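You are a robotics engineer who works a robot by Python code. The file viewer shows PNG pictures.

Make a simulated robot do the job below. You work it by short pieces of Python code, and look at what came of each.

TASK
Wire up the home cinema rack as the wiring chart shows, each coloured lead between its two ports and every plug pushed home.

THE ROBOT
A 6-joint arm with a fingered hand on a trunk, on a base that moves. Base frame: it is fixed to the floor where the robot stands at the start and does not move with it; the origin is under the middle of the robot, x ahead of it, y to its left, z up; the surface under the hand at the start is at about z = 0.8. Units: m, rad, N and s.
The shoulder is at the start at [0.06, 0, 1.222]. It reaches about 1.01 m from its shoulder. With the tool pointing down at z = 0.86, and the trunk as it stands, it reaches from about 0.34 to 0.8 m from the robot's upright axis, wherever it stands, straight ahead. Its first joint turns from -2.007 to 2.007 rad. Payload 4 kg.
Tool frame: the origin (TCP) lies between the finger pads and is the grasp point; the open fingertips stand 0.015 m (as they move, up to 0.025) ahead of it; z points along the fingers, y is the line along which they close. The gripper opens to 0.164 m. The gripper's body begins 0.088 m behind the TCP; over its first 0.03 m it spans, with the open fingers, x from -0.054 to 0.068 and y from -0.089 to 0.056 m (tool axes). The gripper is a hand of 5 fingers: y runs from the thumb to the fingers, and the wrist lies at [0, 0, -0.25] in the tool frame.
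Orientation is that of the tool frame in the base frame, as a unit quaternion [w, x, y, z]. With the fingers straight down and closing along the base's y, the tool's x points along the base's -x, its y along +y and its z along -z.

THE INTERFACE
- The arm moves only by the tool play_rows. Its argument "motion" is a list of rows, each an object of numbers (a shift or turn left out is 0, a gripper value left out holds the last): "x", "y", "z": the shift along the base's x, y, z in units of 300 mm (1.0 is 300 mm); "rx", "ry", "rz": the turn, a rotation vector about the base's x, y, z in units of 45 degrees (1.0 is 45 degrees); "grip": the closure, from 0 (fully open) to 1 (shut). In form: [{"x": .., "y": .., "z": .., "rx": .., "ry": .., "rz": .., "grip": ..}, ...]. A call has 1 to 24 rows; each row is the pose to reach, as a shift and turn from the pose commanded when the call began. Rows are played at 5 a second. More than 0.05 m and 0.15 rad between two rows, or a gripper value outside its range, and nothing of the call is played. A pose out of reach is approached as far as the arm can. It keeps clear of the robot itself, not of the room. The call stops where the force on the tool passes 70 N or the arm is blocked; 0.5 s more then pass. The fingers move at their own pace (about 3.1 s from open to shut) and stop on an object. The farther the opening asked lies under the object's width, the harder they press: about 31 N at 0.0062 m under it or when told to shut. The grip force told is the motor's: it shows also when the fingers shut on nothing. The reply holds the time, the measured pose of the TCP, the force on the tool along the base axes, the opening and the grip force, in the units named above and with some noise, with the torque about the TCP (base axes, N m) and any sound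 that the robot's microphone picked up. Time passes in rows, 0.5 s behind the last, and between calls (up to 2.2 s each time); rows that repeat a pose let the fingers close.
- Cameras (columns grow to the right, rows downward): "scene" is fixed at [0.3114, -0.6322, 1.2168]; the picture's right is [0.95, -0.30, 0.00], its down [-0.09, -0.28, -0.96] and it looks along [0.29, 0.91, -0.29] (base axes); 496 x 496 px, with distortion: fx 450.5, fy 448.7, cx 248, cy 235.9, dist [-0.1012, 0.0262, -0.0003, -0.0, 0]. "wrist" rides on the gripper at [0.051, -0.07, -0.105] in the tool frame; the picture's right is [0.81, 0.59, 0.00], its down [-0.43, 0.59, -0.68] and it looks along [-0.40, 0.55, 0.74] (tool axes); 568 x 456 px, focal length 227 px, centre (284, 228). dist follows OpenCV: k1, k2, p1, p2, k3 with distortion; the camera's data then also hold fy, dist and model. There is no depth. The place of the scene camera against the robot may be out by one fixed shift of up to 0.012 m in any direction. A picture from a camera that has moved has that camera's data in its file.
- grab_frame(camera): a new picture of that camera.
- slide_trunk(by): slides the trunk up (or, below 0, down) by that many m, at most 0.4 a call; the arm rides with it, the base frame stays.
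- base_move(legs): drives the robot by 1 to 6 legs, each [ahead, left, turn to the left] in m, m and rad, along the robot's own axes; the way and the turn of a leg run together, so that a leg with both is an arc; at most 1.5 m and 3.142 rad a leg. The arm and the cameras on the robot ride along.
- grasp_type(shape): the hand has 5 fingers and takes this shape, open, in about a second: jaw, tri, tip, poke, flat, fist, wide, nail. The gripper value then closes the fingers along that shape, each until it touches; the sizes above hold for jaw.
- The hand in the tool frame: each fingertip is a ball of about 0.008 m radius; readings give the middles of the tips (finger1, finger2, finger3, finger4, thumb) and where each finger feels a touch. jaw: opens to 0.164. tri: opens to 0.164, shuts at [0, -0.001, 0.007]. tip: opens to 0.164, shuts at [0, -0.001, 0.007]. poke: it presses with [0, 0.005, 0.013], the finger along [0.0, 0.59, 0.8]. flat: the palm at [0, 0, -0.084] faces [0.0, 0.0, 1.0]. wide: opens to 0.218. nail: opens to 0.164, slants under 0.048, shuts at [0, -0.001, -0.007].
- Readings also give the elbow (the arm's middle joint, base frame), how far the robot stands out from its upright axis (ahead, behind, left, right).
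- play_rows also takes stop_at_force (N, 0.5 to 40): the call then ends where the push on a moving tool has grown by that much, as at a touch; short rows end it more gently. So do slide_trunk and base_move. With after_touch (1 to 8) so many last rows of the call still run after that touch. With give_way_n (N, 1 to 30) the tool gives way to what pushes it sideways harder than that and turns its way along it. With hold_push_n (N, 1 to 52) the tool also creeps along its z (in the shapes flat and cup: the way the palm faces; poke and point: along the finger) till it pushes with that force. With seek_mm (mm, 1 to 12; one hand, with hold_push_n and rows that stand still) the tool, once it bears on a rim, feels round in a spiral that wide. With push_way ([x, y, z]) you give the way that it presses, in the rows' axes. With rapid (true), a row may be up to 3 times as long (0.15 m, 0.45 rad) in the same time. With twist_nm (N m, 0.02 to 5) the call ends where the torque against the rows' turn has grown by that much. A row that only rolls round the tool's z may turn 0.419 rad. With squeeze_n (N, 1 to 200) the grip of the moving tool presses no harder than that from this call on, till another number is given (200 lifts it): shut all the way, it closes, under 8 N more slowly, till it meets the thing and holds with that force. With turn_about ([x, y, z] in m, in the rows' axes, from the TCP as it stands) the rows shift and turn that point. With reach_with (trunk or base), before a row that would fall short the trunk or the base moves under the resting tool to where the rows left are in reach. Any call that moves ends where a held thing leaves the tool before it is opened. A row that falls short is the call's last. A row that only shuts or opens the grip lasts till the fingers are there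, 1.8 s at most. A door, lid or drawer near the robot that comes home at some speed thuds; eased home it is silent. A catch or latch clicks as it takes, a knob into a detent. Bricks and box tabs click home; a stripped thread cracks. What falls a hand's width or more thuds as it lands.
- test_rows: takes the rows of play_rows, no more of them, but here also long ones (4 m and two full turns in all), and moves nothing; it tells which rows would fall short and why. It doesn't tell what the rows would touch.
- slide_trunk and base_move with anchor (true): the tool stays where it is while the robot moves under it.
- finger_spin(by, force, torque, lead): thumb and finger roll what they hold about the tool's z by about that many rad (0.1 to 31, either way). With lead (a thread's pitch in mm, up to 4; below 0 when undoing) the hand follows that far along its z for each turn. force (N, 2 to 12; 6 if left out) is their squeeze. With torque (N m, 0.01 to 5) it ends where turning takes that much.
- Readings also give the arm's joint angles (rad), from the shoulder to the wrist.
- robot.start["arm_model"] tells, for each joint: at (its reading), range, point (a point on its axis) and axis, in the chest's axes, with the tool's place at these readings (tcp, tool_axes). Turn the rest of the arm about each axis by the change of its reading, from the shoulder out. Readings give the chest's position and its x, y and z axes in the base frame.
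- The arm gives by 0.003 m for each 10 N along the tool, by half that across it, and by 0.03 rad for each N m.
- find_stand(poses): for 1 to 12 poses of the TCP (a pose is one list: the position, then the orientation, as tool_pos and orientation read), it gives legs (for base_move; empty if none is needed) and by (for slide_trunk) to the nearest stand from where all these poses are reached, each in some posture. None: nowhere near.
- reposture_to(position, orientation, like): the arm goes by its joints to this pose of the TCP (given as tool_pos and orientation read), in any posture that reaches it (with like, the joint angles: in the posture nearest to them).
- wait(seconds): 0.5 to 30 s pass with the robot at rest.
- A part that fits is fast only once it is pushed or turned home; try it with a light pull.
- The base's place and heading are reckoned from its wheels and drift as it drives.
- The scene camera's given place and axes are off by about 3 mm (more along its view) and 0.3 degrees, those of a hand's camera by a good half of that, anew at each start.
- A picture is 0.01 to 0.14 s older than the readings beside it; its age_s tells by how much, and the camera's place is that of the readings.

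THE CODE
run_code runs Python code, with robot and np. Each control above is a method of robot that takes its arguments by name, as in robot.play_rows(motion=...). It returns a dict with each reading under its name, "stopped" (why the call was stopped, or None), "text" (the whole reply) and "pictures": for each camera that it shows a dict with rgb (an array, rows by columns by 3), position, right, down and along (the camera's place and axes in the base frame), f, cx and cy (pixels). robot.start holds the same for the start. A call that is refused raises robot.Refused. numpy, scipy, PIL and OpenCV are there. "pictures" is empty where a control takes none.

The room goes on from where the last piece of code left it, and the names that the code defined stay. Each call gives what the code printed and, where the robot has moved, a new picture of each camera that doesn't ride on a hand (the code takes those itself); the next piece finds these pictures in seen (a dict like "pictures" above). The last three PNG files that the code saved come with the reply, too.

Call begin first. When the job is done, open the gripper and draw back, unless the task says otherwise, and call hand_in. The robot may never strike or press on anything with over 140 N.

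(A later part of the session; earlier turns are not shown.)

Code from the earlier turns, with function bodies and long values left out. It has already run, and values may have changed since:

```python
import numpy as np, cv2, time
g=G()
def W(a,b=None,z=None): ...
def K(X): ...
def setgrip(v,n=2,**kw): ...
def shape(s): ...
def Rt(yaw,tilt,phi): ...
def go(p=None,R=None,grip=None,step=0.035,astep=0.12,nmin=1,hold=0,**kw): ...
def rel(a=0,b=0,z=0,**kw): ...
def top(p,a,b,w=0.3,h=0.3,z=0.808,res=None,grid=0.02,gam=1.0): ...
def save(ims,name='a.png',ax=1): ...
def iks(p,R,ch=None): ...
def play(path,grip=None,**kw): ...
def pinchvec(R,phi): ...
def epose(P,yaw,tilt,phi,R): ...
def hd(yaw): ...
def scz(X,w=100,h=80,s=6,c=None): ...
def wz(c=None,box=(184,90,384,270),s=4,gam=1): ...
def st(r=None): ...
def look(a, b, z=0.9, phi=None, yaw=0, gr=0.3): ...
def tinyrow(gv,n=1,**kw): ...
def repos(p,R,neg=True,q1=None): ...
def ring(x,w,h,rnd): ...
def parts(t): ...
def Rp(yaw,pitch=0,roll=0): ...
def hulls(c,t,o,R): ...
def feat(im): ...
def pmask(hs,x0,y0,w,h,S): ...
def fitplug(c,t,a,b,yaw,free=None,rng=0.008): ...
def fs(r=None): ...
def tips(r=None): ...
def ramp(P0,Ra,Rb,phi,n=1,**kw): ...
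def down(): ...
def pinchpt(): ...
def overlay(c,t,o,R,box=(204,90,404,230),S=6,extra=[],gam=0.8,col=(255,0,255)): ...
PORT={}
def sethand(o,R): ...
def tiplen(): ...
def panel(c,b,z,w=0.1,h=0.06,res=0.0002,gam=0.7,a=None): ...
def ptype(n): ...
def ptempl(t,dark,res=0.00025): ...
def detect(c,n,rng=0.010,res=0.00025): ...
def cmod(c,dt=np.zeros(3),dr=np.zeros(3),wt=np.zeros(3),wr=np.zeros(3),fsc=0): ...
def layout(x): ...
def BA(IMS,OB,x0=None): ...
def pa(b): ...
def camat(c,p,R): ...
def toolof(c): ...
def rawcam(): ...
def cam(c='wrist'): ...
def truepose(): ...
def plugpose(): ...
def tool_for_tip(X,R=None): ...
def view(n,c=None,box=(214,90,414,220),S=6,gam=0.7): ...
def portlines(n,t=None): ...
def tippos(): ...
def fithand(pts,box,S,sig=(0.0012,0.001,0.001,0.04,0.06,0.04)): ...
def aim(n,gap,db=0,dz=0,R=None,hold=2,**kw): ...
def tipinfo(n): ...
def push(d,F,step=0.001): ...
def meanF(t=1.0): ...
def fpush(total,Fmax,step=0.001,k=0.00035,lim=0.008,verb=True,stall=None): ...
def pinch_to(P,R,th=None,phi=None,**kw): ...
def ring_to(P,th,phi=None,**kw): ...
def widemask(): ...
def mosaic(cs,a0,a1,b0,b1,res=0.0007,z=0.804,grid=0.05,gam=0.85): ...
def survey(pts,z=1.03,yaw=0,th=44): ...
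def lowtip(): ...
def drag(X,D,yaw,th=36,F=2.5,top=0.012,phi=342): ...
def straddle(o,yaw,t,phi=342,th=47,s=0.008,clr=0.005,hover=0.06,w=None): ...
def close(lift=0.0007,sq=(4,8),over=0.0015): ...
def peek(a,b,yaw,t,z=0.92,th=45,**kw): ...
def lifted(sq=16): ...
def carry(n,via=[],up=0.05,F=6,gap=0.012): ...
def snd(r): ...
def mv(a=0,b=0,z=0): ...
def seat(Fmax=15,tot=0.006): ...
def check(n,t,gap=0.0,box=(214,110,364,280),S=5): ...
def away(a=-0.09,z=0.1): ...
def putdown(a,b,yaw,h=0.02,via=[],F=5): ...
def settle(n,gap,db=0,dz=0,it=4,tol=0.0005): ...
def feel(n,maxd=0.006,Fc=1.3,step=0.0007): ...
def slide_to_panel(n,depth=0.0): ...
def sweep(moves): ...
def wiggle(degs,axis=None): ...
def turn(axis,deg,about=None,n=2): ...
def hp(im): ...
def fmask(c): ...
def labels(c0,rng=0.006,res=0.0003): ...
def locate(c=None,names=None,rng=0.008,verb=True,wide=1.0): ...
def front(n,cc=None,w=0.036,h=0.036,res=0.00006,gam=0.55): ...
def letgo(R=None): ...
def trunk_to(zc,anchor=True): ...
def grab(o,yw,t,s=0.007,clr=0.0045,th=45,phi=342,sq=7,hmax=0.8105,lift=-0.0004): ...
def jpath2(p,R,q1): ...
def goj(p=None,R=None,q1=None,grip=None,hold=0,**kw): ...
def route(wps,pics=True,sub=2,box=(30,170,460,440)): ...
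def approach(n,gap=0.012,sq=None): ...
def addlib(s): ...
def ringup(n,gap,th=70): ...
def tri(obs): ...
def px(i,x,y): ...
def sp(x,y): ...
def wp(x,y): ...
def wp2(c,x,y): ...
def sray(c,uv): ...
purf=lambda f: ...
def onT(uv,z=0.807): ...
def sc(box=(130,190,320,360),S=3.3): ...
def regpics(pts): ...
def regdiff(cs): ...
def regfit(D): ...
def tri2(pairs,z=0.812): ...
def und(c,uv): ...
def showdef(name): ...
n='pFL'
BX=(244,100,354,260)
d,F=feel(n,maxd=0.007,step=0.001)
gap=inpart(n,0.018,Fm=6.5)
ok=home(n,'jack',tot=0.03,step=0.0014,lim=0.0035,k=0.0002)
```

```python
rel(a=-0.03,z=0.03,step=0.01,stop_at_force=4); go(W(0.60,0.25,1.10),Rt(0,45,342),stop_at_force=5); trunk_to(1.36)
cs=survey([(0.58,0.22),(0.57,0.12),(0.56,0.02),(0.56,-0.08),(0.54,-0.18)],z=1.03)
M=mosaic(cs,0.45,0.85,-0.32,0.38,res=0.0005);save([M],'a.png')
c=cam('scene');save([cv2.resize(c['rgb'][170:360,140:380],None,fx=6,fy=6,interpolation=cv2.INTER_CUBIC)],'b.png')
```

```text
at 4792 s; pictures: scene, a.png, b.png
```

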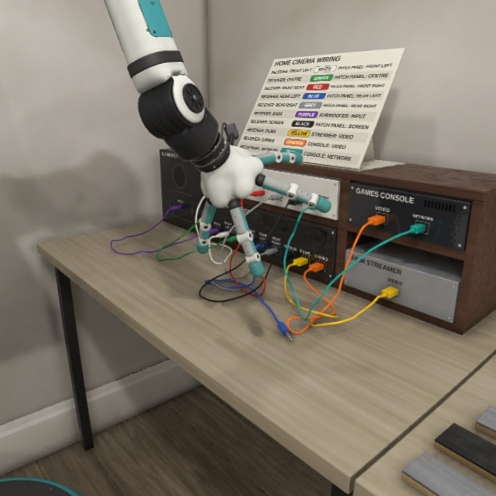

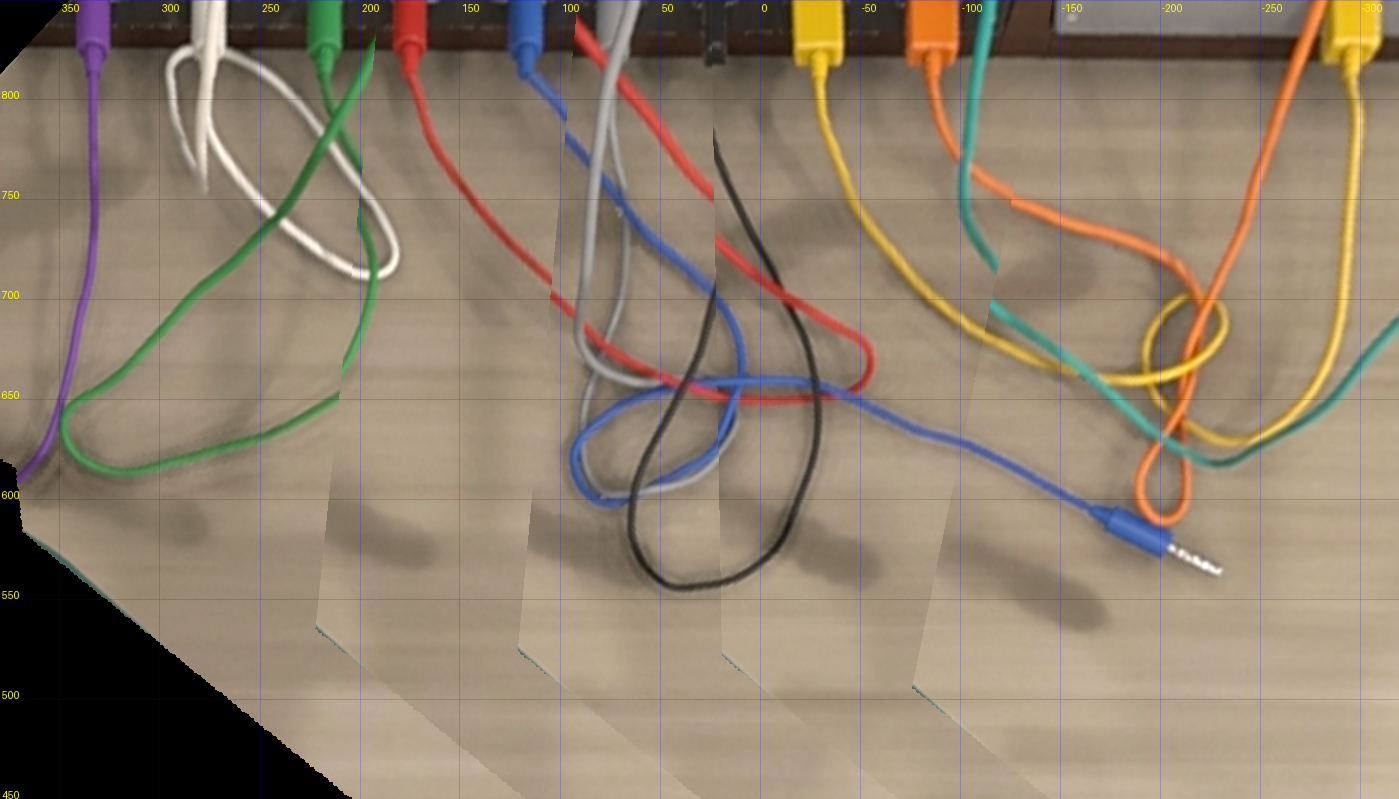

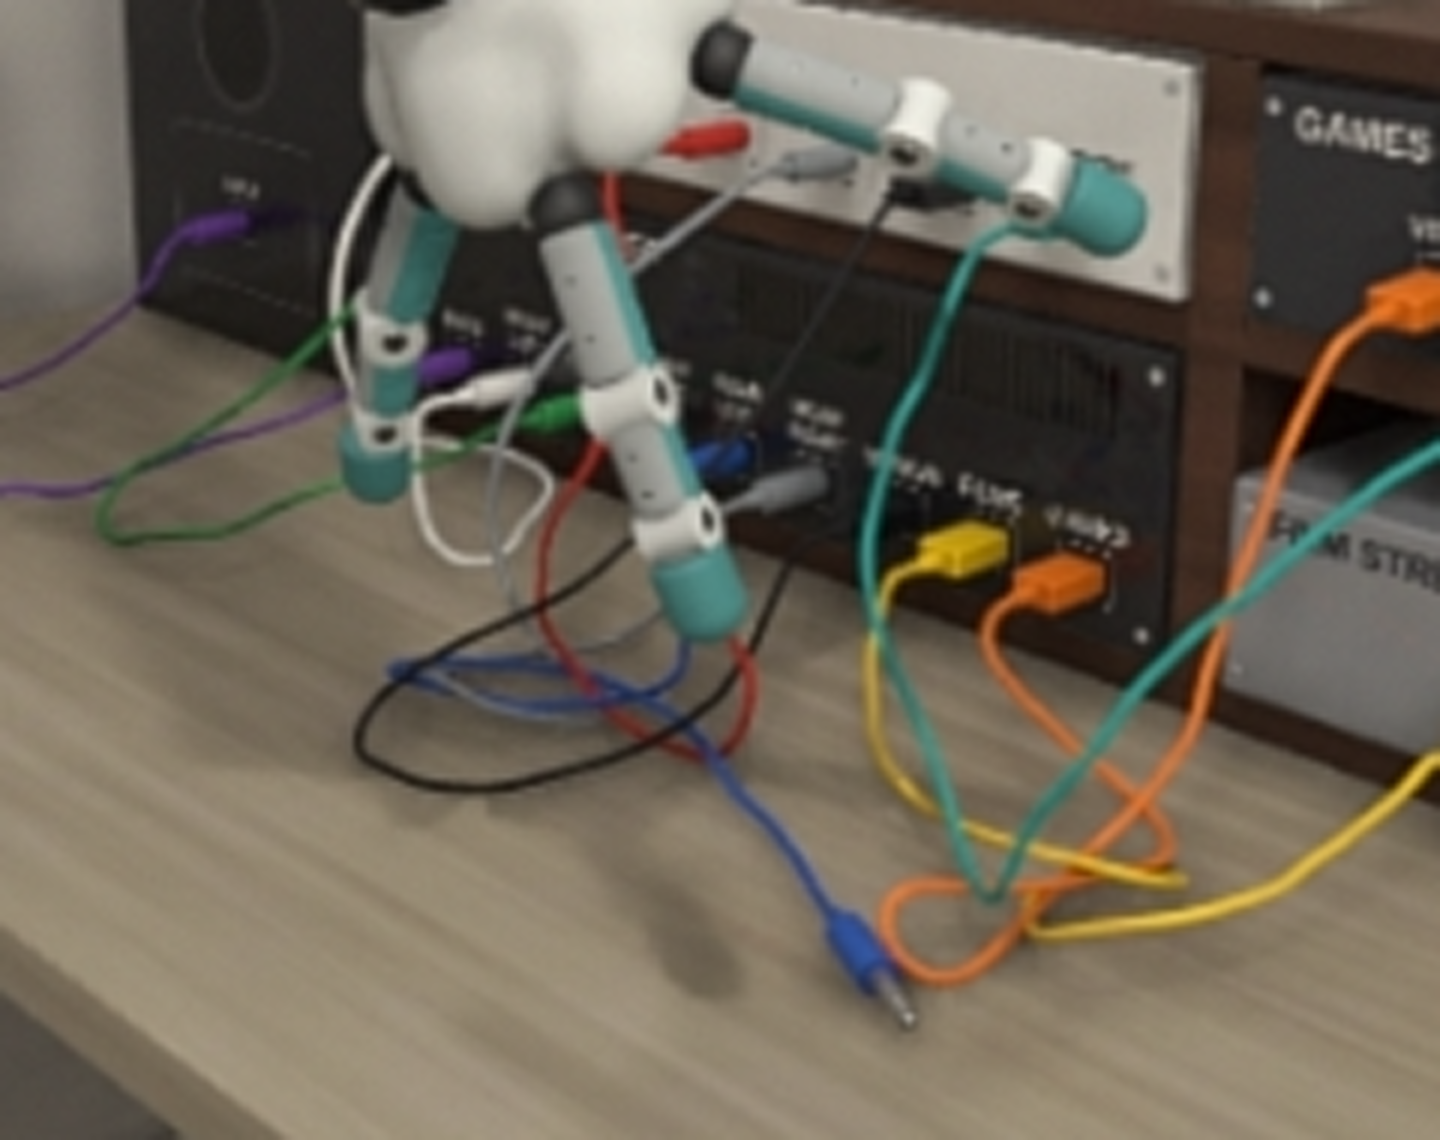

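```python
shape('jaw');setgrip(0.3,1,squeeze_n=200)
goj(W(0.54,-0.18,1.03),Rt(-50,45,342));goj(W(0.54,-0.2,1.02),Rt(-100,45,342));st()
o,yw=peek(0.583,-0.189,-115,'jack',z=0.94);st()
save([g.vis,top(g.c,0.58,-0.18,0.24,0.24,res=0.0004)],'a.png')
```

```text
t 4799.2 abz [ 0.5398 -0.2007  1.019 ] F [ 0.2 -0.4  1. ] open 0.1135 gf 0.2 q [ 0.38  0.94  1.73  1.85 -0.8   1.21]
fit jack rear [ 0.5905 -0.1744  0.8075] yaw -117.8 q 0.78 {}
t 4801.1 abz [ 0.5811 -0.1981  0.9402] F [0.1 0.2 0. ] open 0.1135 gf 0.1 q [ 0.34  1.27  1.28  2.13 -0.99  1.15]
at 4801 s; pictures: scene, a.png
```

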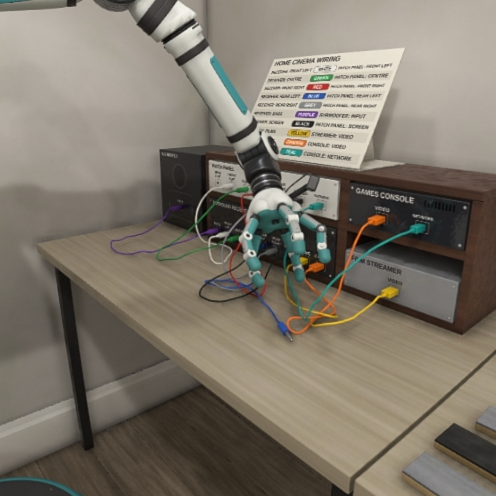

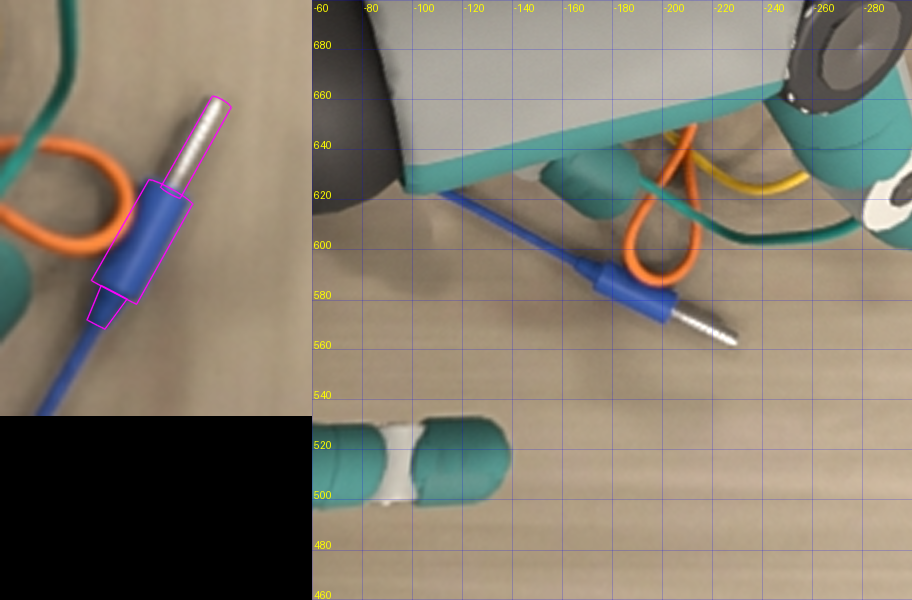

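```python
o=W(0.5897,-0.1742,0.8075);yw=-115.5
ok=slide(o,yw,'jack',-0.05,0.025,dyaw=0);print(ok)
o,yw=peek(0.533,-0.164,-115,'jack',z=0.93);st()
save([g.v0,g.vis,top(g.c,0.56,-0.16,0.24,0.24,res=0.0004)],'a.png')
```

```text
STOP: stopped in row 13: the force on the tool changed by as much as was asked; the commanded pose now lies on the row's line, as far along as the tool got
pinch height 0.8086
op 0.0333 gf 0.0 R [25. 25. 25. 25. 25.] z [7. 6. 6. 8. 7.] ang [ -15.   54.  126. -163.  -90.] F [ 0.2 -0.1 -0.6] {}
op 0.018 gf 1.7 R [14. 15. 16. 14. 15.] z [6. 6. 4. 6. 4.] ang [ -15.   51.  128. -163.  -90.] F [ 0.1  0.7 -0.1] {2: [-9, 7, 8], 3: [-12, 0, 9]}
op 0.0183 gf 2.2 R [14. 15. 16. 14. 15.] z [4. 6. 4. 6. 4.] ang [ -17.   51.  128. -163.  -90.] F [-0.2  0.4  0.2] {2: [-10, 7, 8], 3: [-11, 1, 10]}
True
fit jack rear [ 0.5486 -0.1569  0.8075] yaw -129.8 q 0.89 {}
t 4818.0 abz [ 0.5275 -0.173   0.9304] F [ 0.  -0.   0.1] open 0.1111 gf 0.0 q [ 0.33  1.19  1.5   2.05 -0.92  1.32]
at 4818 s; pictures: scene, a.png
```

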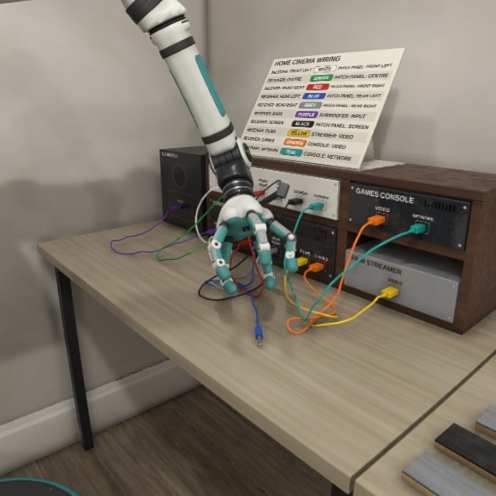

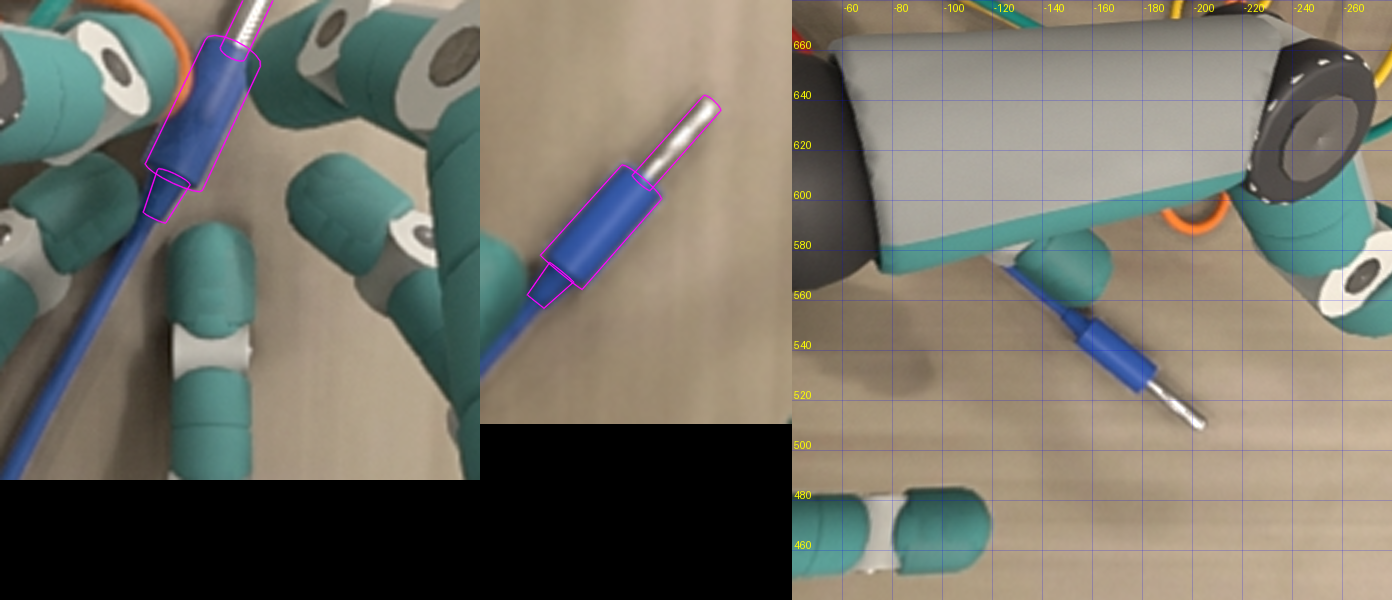

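```python
print([q.round(2) for q in iks(W(0.53,-0.17,0.825),Rt(-130,45,342))])
o,yw=peek(0.536,-0.167,-130,'jack',z=0.92);st()
ok=grab(o,yw,'jack',s=0.010,sq=8);print(ok);st();save([g.vis,g.v0,g.v1],'a.png')
```

```text
[array([ 0.34,  1.55,  0.  ,  1.04, -0.86,  1.07, -1.84]), array([ 0.34,  1.55,  0.  ,  1.04,  2.28, -1.07,  1.3 ])]
fit jack rear [ 0.5491 -0.1559  0.8075] yaw -129.6 q 0.89 {}
t 4819.3 abz [ 0.529  -0.1757  0.9199] F [-0.1  0.4  0. ] open 0.1129 gf 0.0 q [ 0.35  1.3   1.29  2.28 -1.07  1.28]
STOP: stopped in row 14: the force on the tool changed by as much as was asked; the commanded pose now lies on the row's line, as far along as the tool got
pinch height 0.8077
op 0.0499 gf 0.1 R [32. 33. 33. 33. 35.] z [6. 6. 6. 6. 6.] ang [ -18.   53.  125. -162.  -89.] F [-0.7 -0.3  0.6] {2: [-26, 29, 12], 3: [-38, -8, 11]}
op 0.0311 gf 1.9 R [22. 21. 21. 22. 22.] z [4. 6. 6. 6. 6.] ang [ -20.   54.  122. -158.  -89.] F [ 0.7 -0.4  1. ] {2: [-16, 15, 8], 3: [-20, -2, 7]}
op 0.031 gf 1.4 R [22. 21. 21. 22. 22.] z [4. 6. 6. 5. 6.] ang [ -20.   54.  122. -158.  -89.] F [0.2 0.3 0.8] {2: [-15, 14, 8], 3: [-20, -2, 6]}
op 0.0295 gf 4.3 R [18. 17. 20. 20. 19.] z [4. 4. 5. 4. 5.] ang [ -23.   56.  120. -157.  -90.] F [ 0.1 -0.1  0. ] {2: [-13, 11, 6], 3: [-17, -3, 6]}
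op 0.021 gf 8.1 R [11.  8. 16. 15. 12.] z [2. 2. 5. 4. 3.] ang [ -19.   52.  109. -147.  -92.] F [0.1 0.5 0. ] {2: [-6, 9, 5], 3: [-11, -5, 4]}
True
t 4845.3 abz [ 0.5378 -0.1687  0.856 ] F [0.1 0.5 0. ] open 0.021 gf 8.1 q [ 0.34  1.48  1.1   2.29 -1.08  1.28]
  touch [None, None, [-0.006, 0.0092, 0.0048], [-0.0111, -0.0049, 0.0041], None]
at 4846 s; pictures: scene, a.png
```

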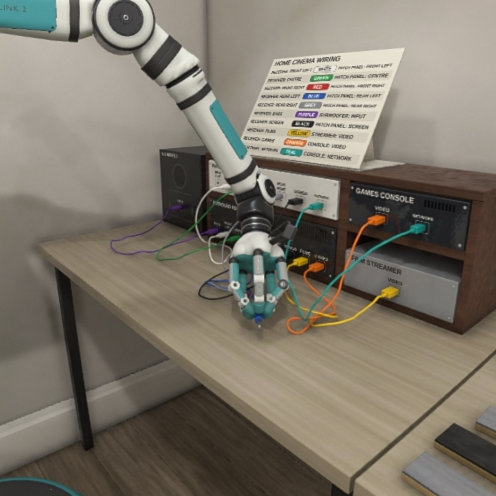

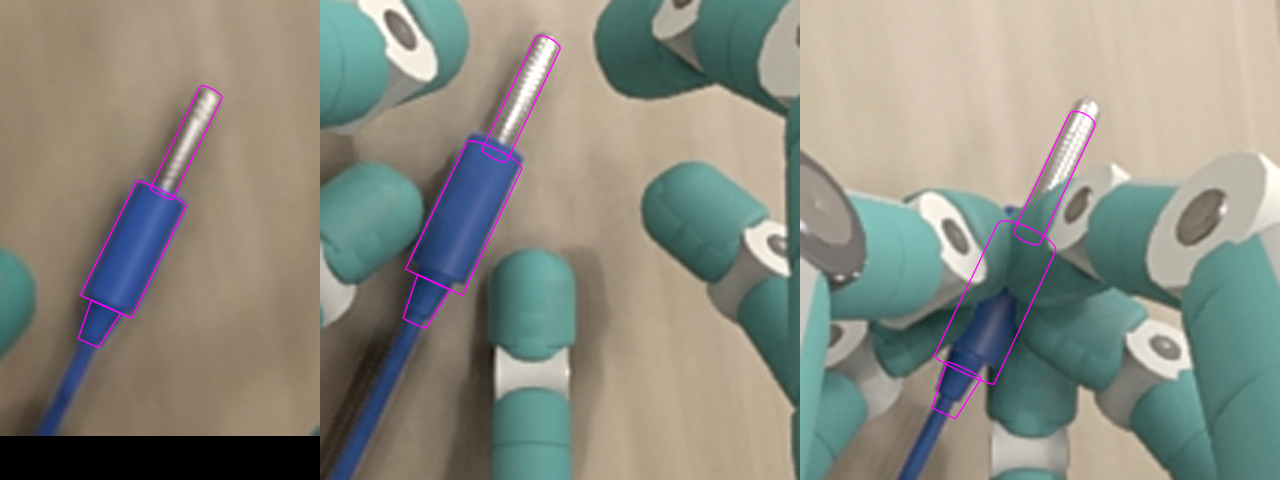

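```python
route([(0.49,-0.09,0.86,-125),(0.465,0.01,0.86,-110),(0.47,0.11,0.865,-90)],box=(60,170,400,400));st()
```

```text
(0.49, -0.09, 0.86) F [-0.5 -0.7 -0.4] op 0.0195 [2, 3] 
(0.465, 0.01, 0.86) F [ 0.5 -1.1  0.3] op 0.0194 [2, 3] 
(0.47, 0.11, 0.865) F [-0.1 -0.1 -0.1] op 0.0194 [2, 3] 
t 4855.7 abz [0.4718 0.1105 0.8669] F [-0.1 -0.1 -0.1] open 0.0194 gf 8.3 q [-0.3   1.23  1.87  1.9  -0.8   1.83]
  touch [None, None, [-0.0057, 0.0093, 0.0045], [-0.0103, -0.0047, 0.0056], None]
at 4856 s; pictures: scene, a.png
```

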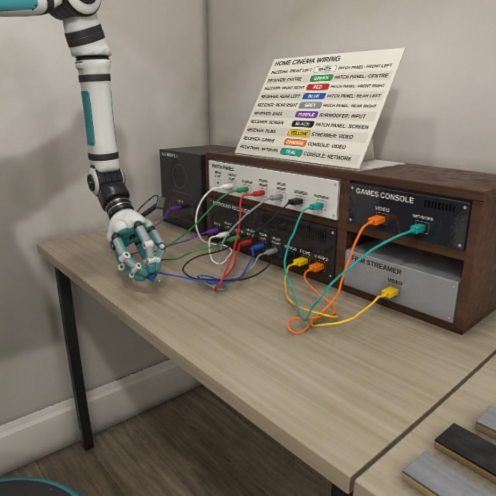

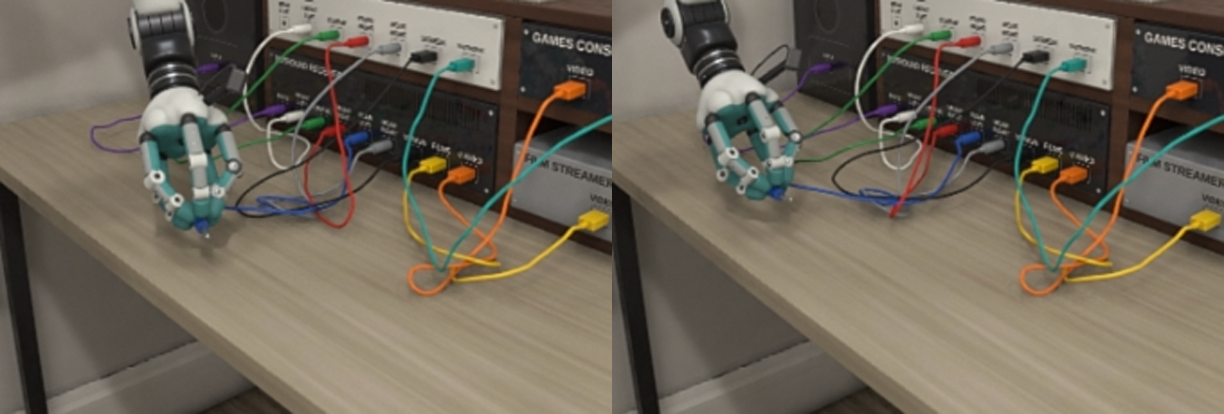

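```python
c=cam('scene');save([cv2.resize(c['rgb'][210:310,130:290],None,fx=7,fy=7,interpolation=cv2.INTER_CUBIC),cv2.resize(cam()['rgb'],None,fx=1.5,fy=1.5,interpolation=cv2.INTER_CUBIC)],'a.png')
```

```text
at 4858 s; pictures: a.png
```

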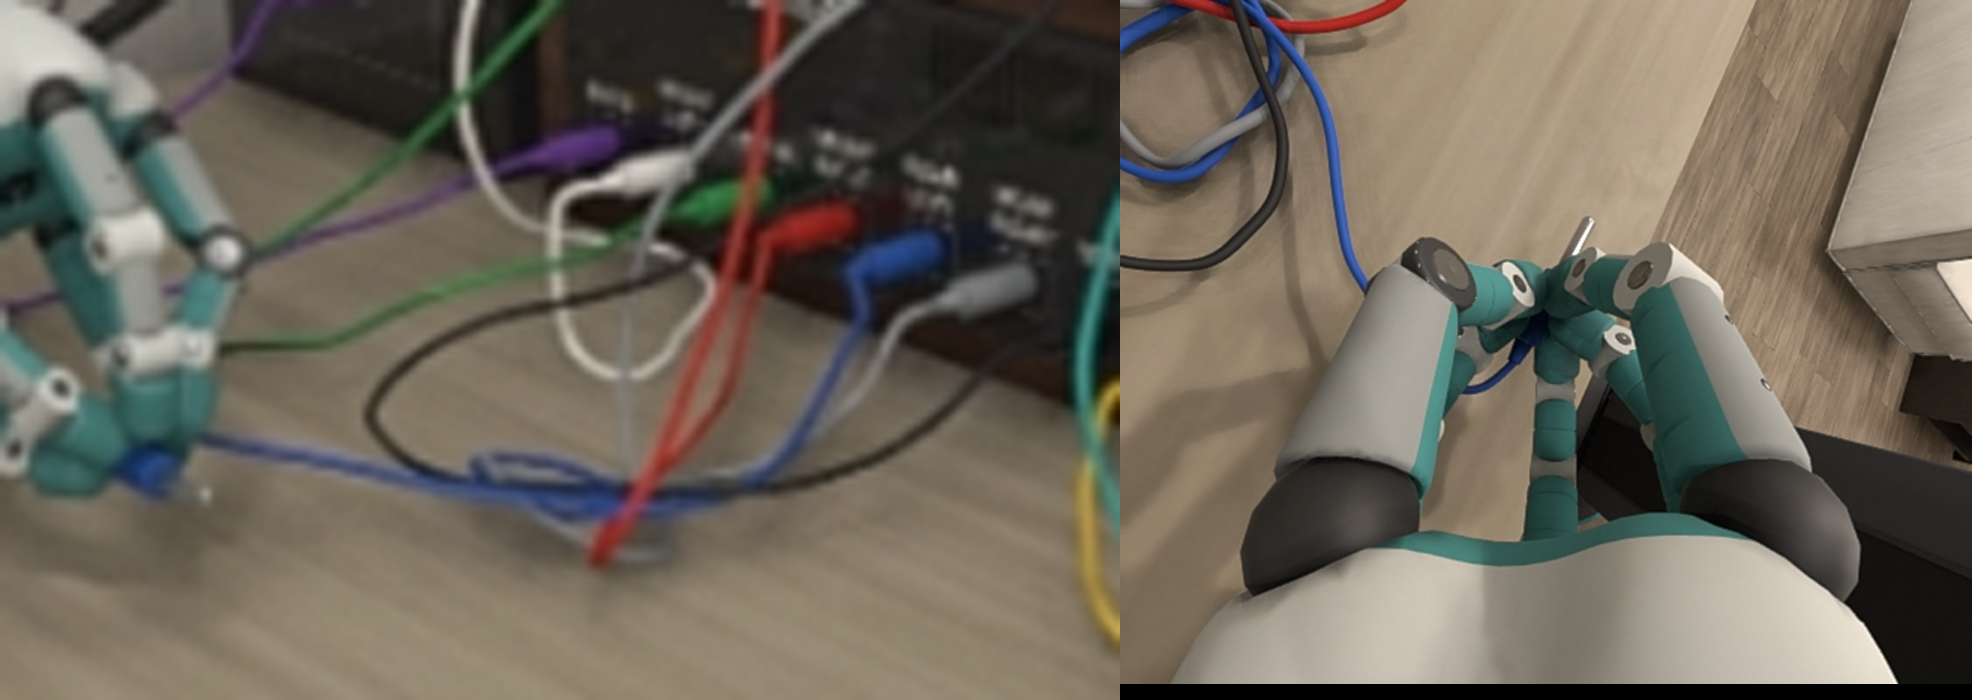

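```python
route([(0.50,0.16,0.87,-75),(0.54,0.21,0.885,-60)],box=(60,170,400,400));st()
c=cam('scene');save([cv2.resize(c['rgb'][190:310,130:290],None,fx=7,fy=7,interpolation=cv2.INTER_CUBIC),cv2.resize(cam()['rgb'],None,fx=1.5,fy=1.5,interpolation=cv2.INTER_CUBIC)],'a.png')
```

```text
(0.5, 0.16, 0.87) F [ 0.9 -0.3  0. ] op 0.0194 [2, 3] 
(0.54, 0.21, 0.885) F [ 0.3 -0.9  0.1] op 0.0194 [2, 3] 
t 4864.8 abz [0.5393 0.2121 0.8845] F [ 0.3 -0.9  0.1] open 0.0194 gf 7.9 q [-0.49  1.18  1.88  1.61 -0.79  1.76]
  touch [None, None, [-0.0057, 0.0106, 0.0053], [-0.0095, -0.0048, 0.0057], None]
at 4866 s; pictures: scene, a.png
```

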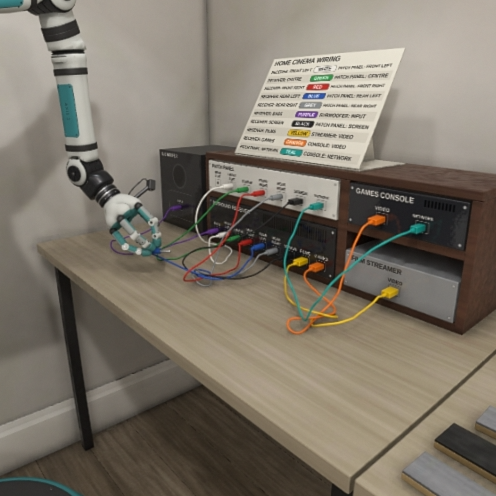

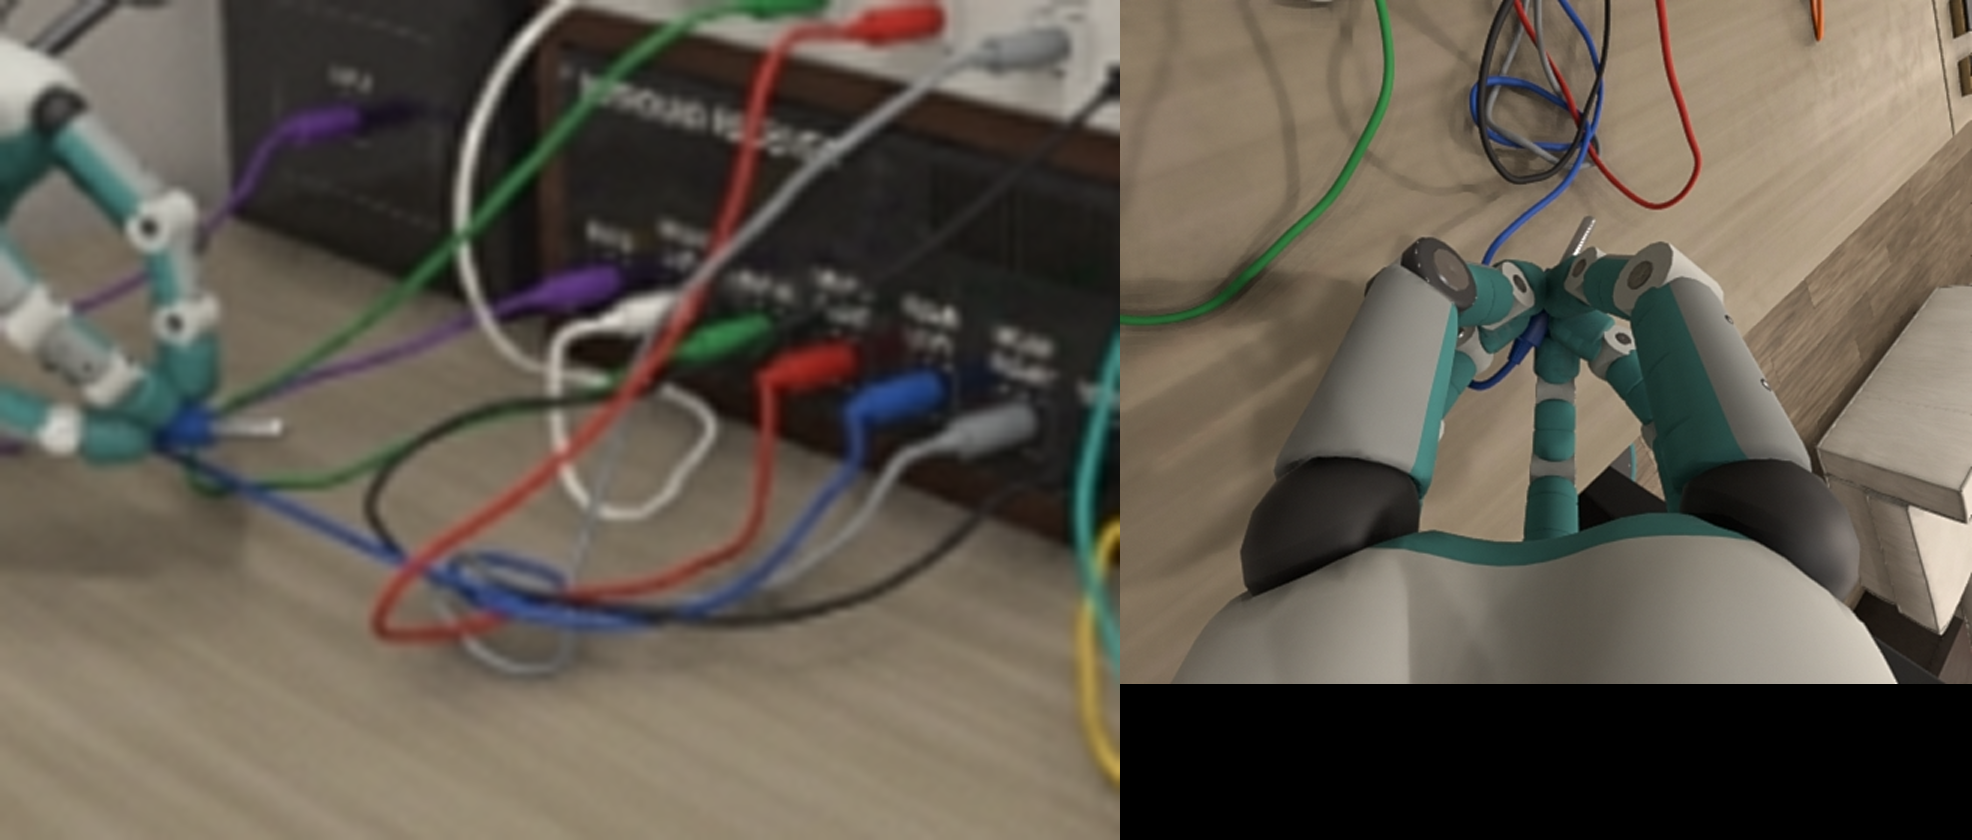

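```python
route([(0.57,0.24,0.92,-45),(0.60,0.27,0.96,-30),(0.63,0.29,0.99,-15)],pics=False);st()
c=cam('scene');save([cv2.resize(c['rgb'][170:310,130:290],None,fx=7,fy=7,interpolation=cv2.INTER_CUBIC),cv2.resize(cam()['rgb'],None,fx=1.5,fy=1.5,interpolation=cv2.INTER_CUBIC)],'a.png')
```

```text
(0.57, 0.24, 0.92) F [0.1 0.1 0.2] op 0.0194 [2, 3] 
(0.6, 0.27, 0.96) F [0.  0.  0.6] op 0.0194 [2, 3] 
(0.63, 0.29, 0.99) F [ 0.3  0.9 -1.1] op 0.0194 [2, 3] 
t 4875.3 abz [0.6302 0.2916 0.9903] F [ 0.3  0.9 -1.1] open 0.0194 gf 8.5 q [-0.42  0.87  2.08  0.82 -0.64  1.69]
  touch [None, None, [-0.0052, 0.01, 0.0066], [-0.0093, -0.0048, 0.0054], None]
at 4876 s; pictures: scene, a.png
```

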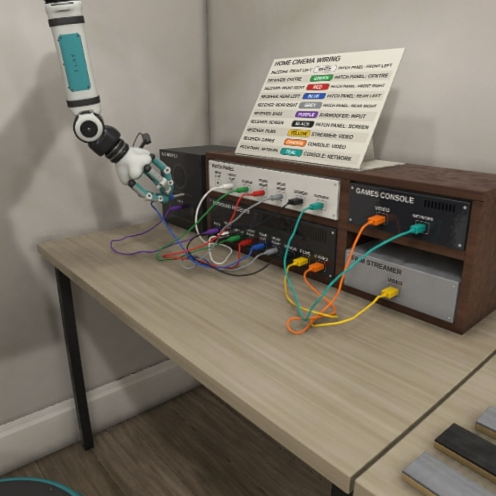

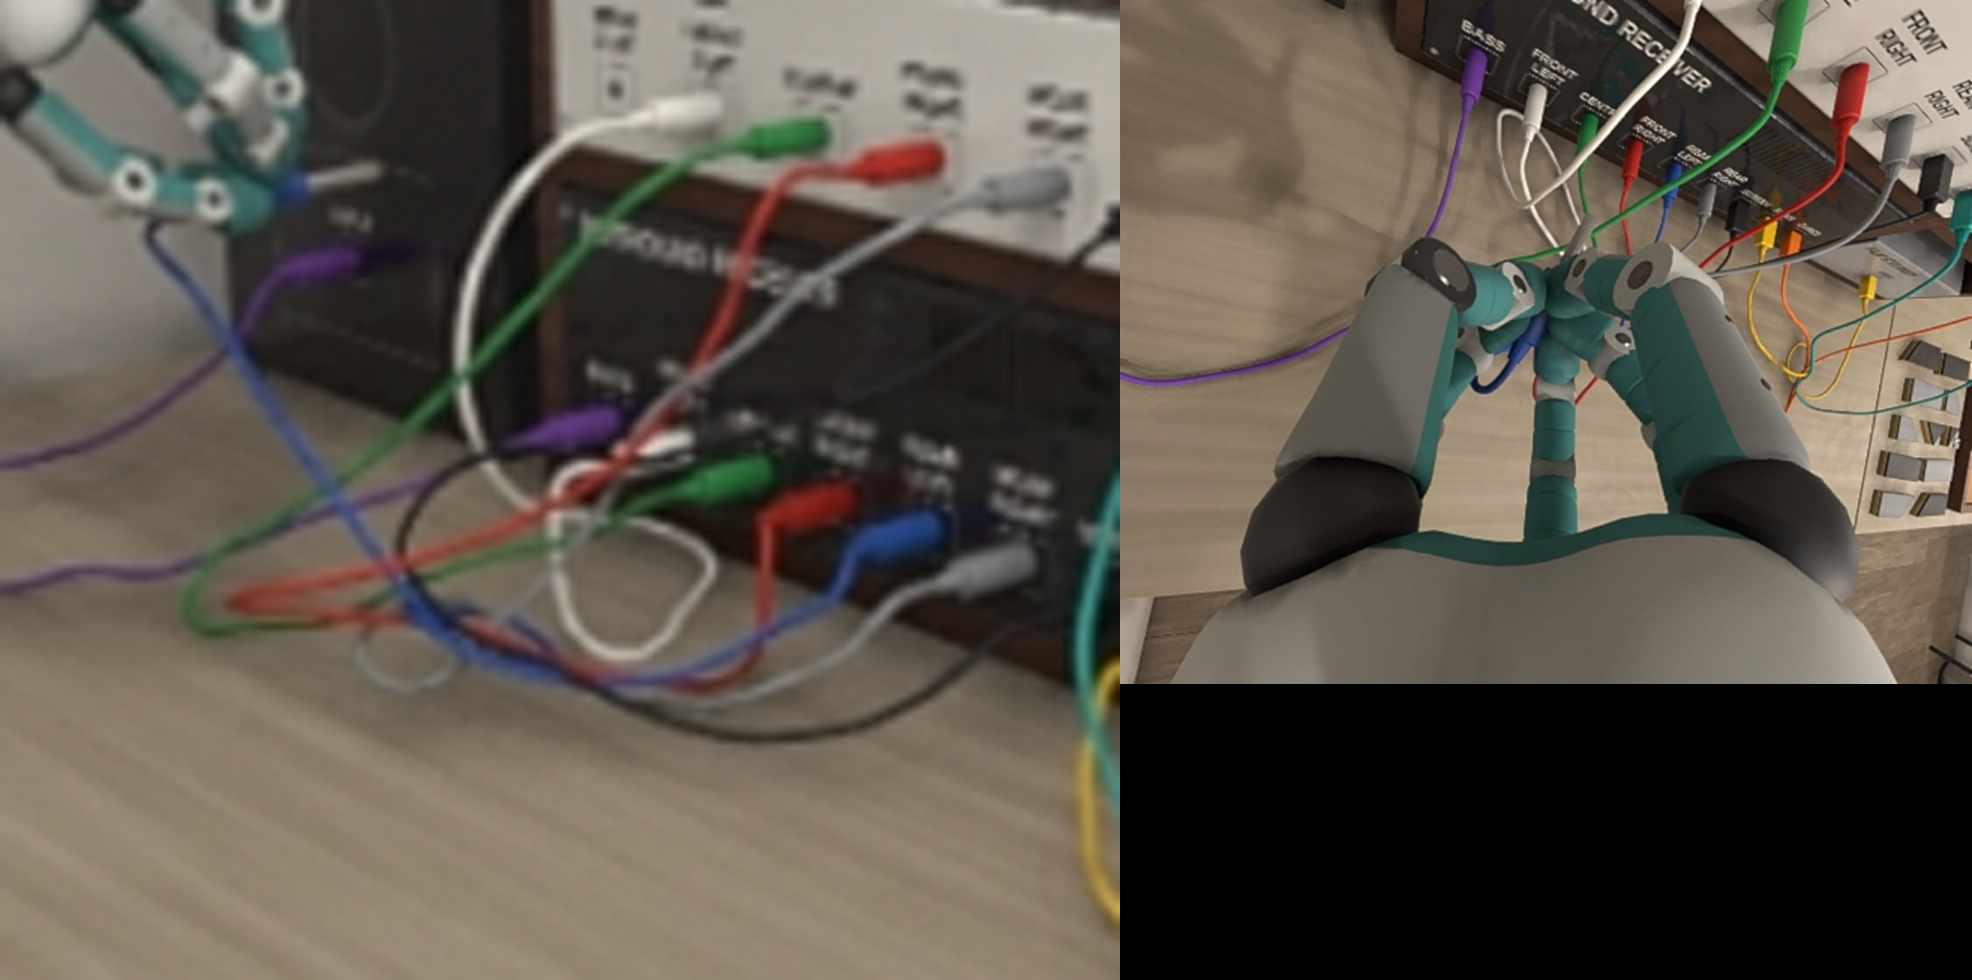

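```python
trunk_to(1.42);route([(0.665,0.31,1.01,-5),(0.70,0.32,1.015,0)],pics=False)
r=play([(g.p,g.R)]*8);print('mean',K(r['mean force']).round(2))
c=cam('scene');save([cv2.resize(c['rgb'][170:310,130:290],None,fx=7,fy=7,interpolation=cv2.INTER_CUBIC)],'b.png')
n='pRL';approach(n,0.010,sq=9)
```

```text
(0.665, 0.31, 1.01) F [-0.8 -0.8 -0.2] op 0.0193 [2, 3] 
(0.7, 0.32, 1.015) F [ 0.1 -0.5  0.8] op 0.0193 [2, 3] 
mean [-0.12 -0.27 -0.28]
op 0.019 gf 9.1 R [10.  8. 15. 14. 11.] z [1. 2. 4. 5. 4.] ang [ -21.   52.  109. -148.  -93.] F [-0.1  0.2 -0.5] {2: [-4, 10, 7], 3: [-10, -4, 6]}
loc ['pRL'] off [-0.9  2.1 -0.4] rot [2.  1.2 4.5] vs reading [-0.   0.6 -0.2] res 0.01
loc ['pRL'] off [-0.8  0.9 -1.1] rot [1.1 1.2 2.7] vs reading [0.8 0.9 0.2] res 0.01
tip rel. port mm [-9.9 -1.3 -0.7] yaw -0.5 pitch 0.0
t 4892.8 abz [0.7668 0.3176 1.0022] F [-0.1 -0.2 -0.4] open 0.0187 gf 9.5 q [-0.29  1.12  1.63  0.51 -0.42  1.62]
  touch [None, None, [-0.0053, 0.0093, 0.0058], [-0.0097, -0.0056, 0.0075], None]
at 4893 s; pictures: scene, b.png, a.png
```

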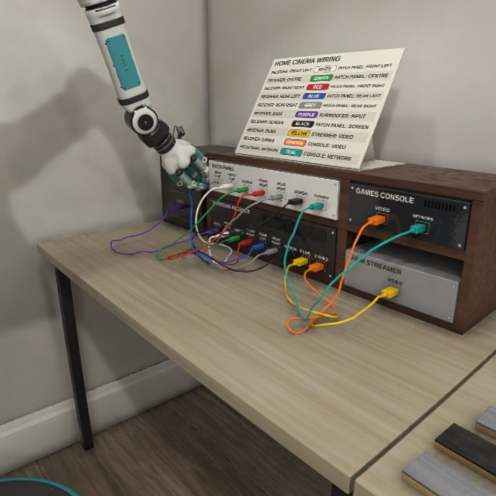

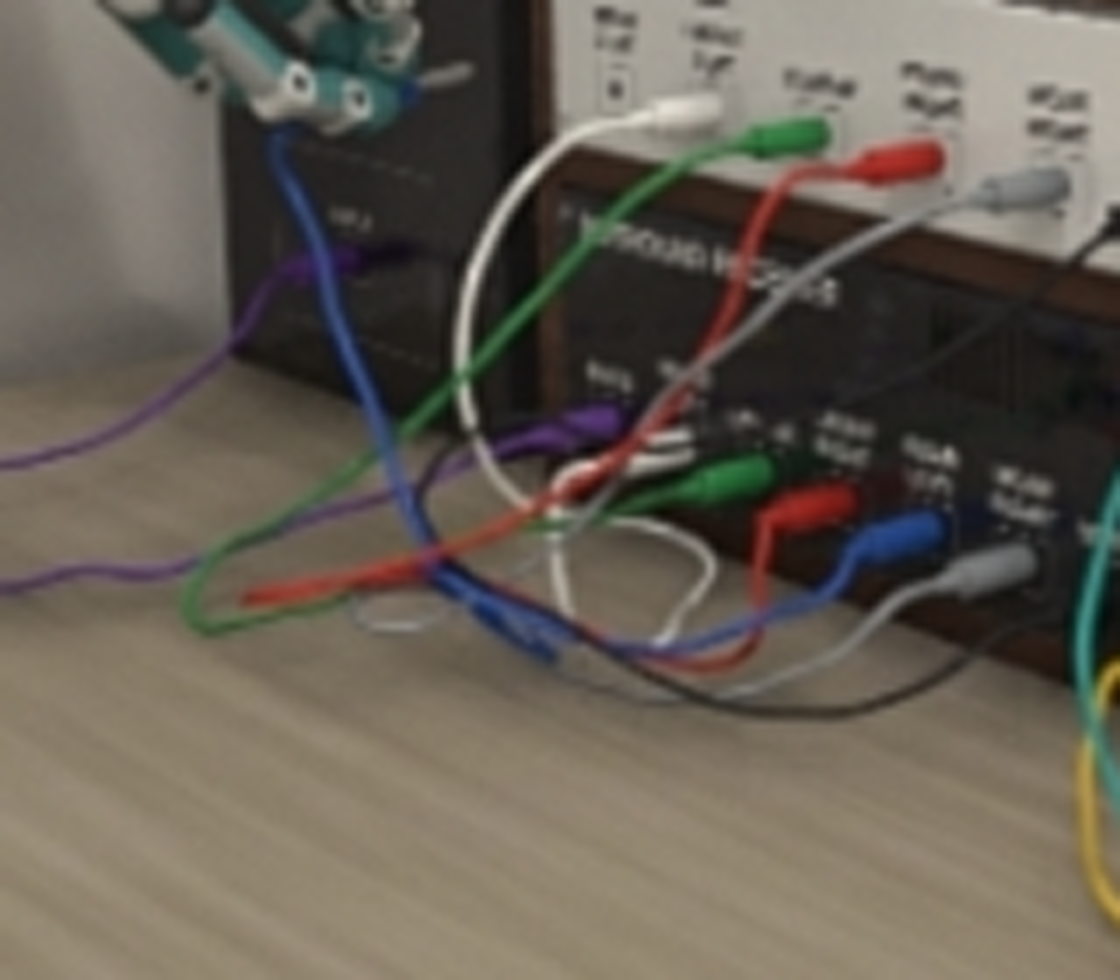

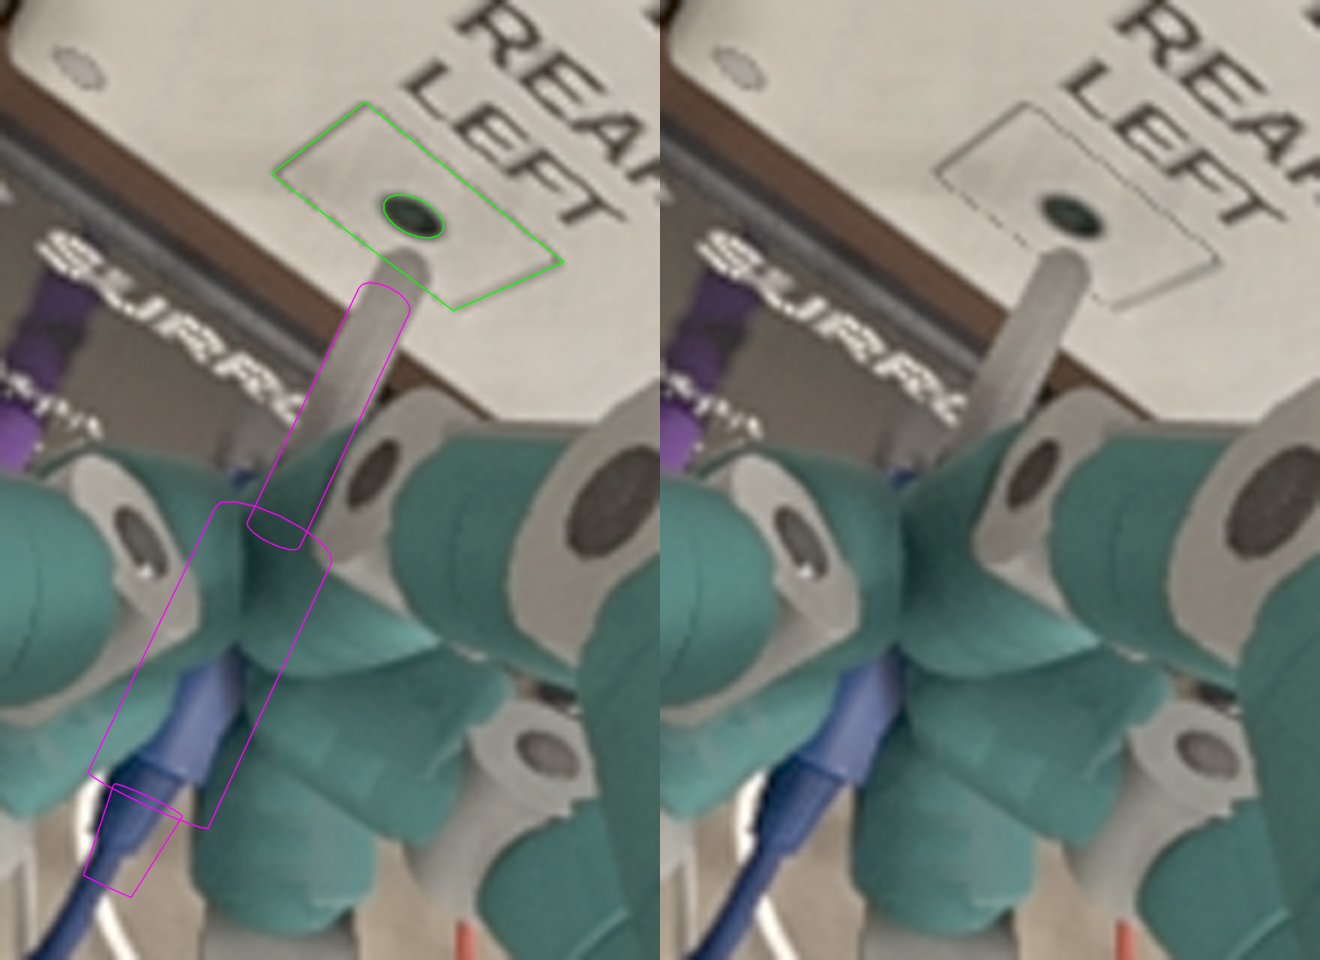

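```python
fithand([((.059,0,0),403,274),((-.010,0,0),113,847)],BX[:2],6,sig=(0.002,0.0015,0.0015,0.03,0.015,0.08))
settle(n,0.005,it=3); d,F=feel(n,maxd=0.007,step=0.001);print(d,F)
save([view(n,g.c,BX,6),front(n)],'a.png')
```

```text
shift mm [3.9 2.  3.6] roll,down,left deg [-0.  -1.3 -1. ] res [-0.2  0.3  0.2 -0.2]
tip rel. port mm [-4.8  0.1 -0.4] yaw -0.4 pitch 0.1
2.2:0.6/-0.1/-0.6 3.2:0.1/-0.5/-0.4 4.2:0.1/-0.4/-0.6 5.2:0.4/-0.0/-0.5 6.2:0.2/-0.4/-0.6 7.2:0.4/-0.5/-0.5
loc ['pRL'] off [-1.2  1.7 -0.8] rot [ 1.4 -1.6  3. ] vs reading [ 0.6  1.4 -0.1] res 0.01
tip rel. port mm [6.6 0.8 0.5] yaw -0.4 pitch 0.2
0.006640443915039929 [-0.3528 -0.4784 -0.54  ]
at 4911 s; pictures: scene, a.png
```

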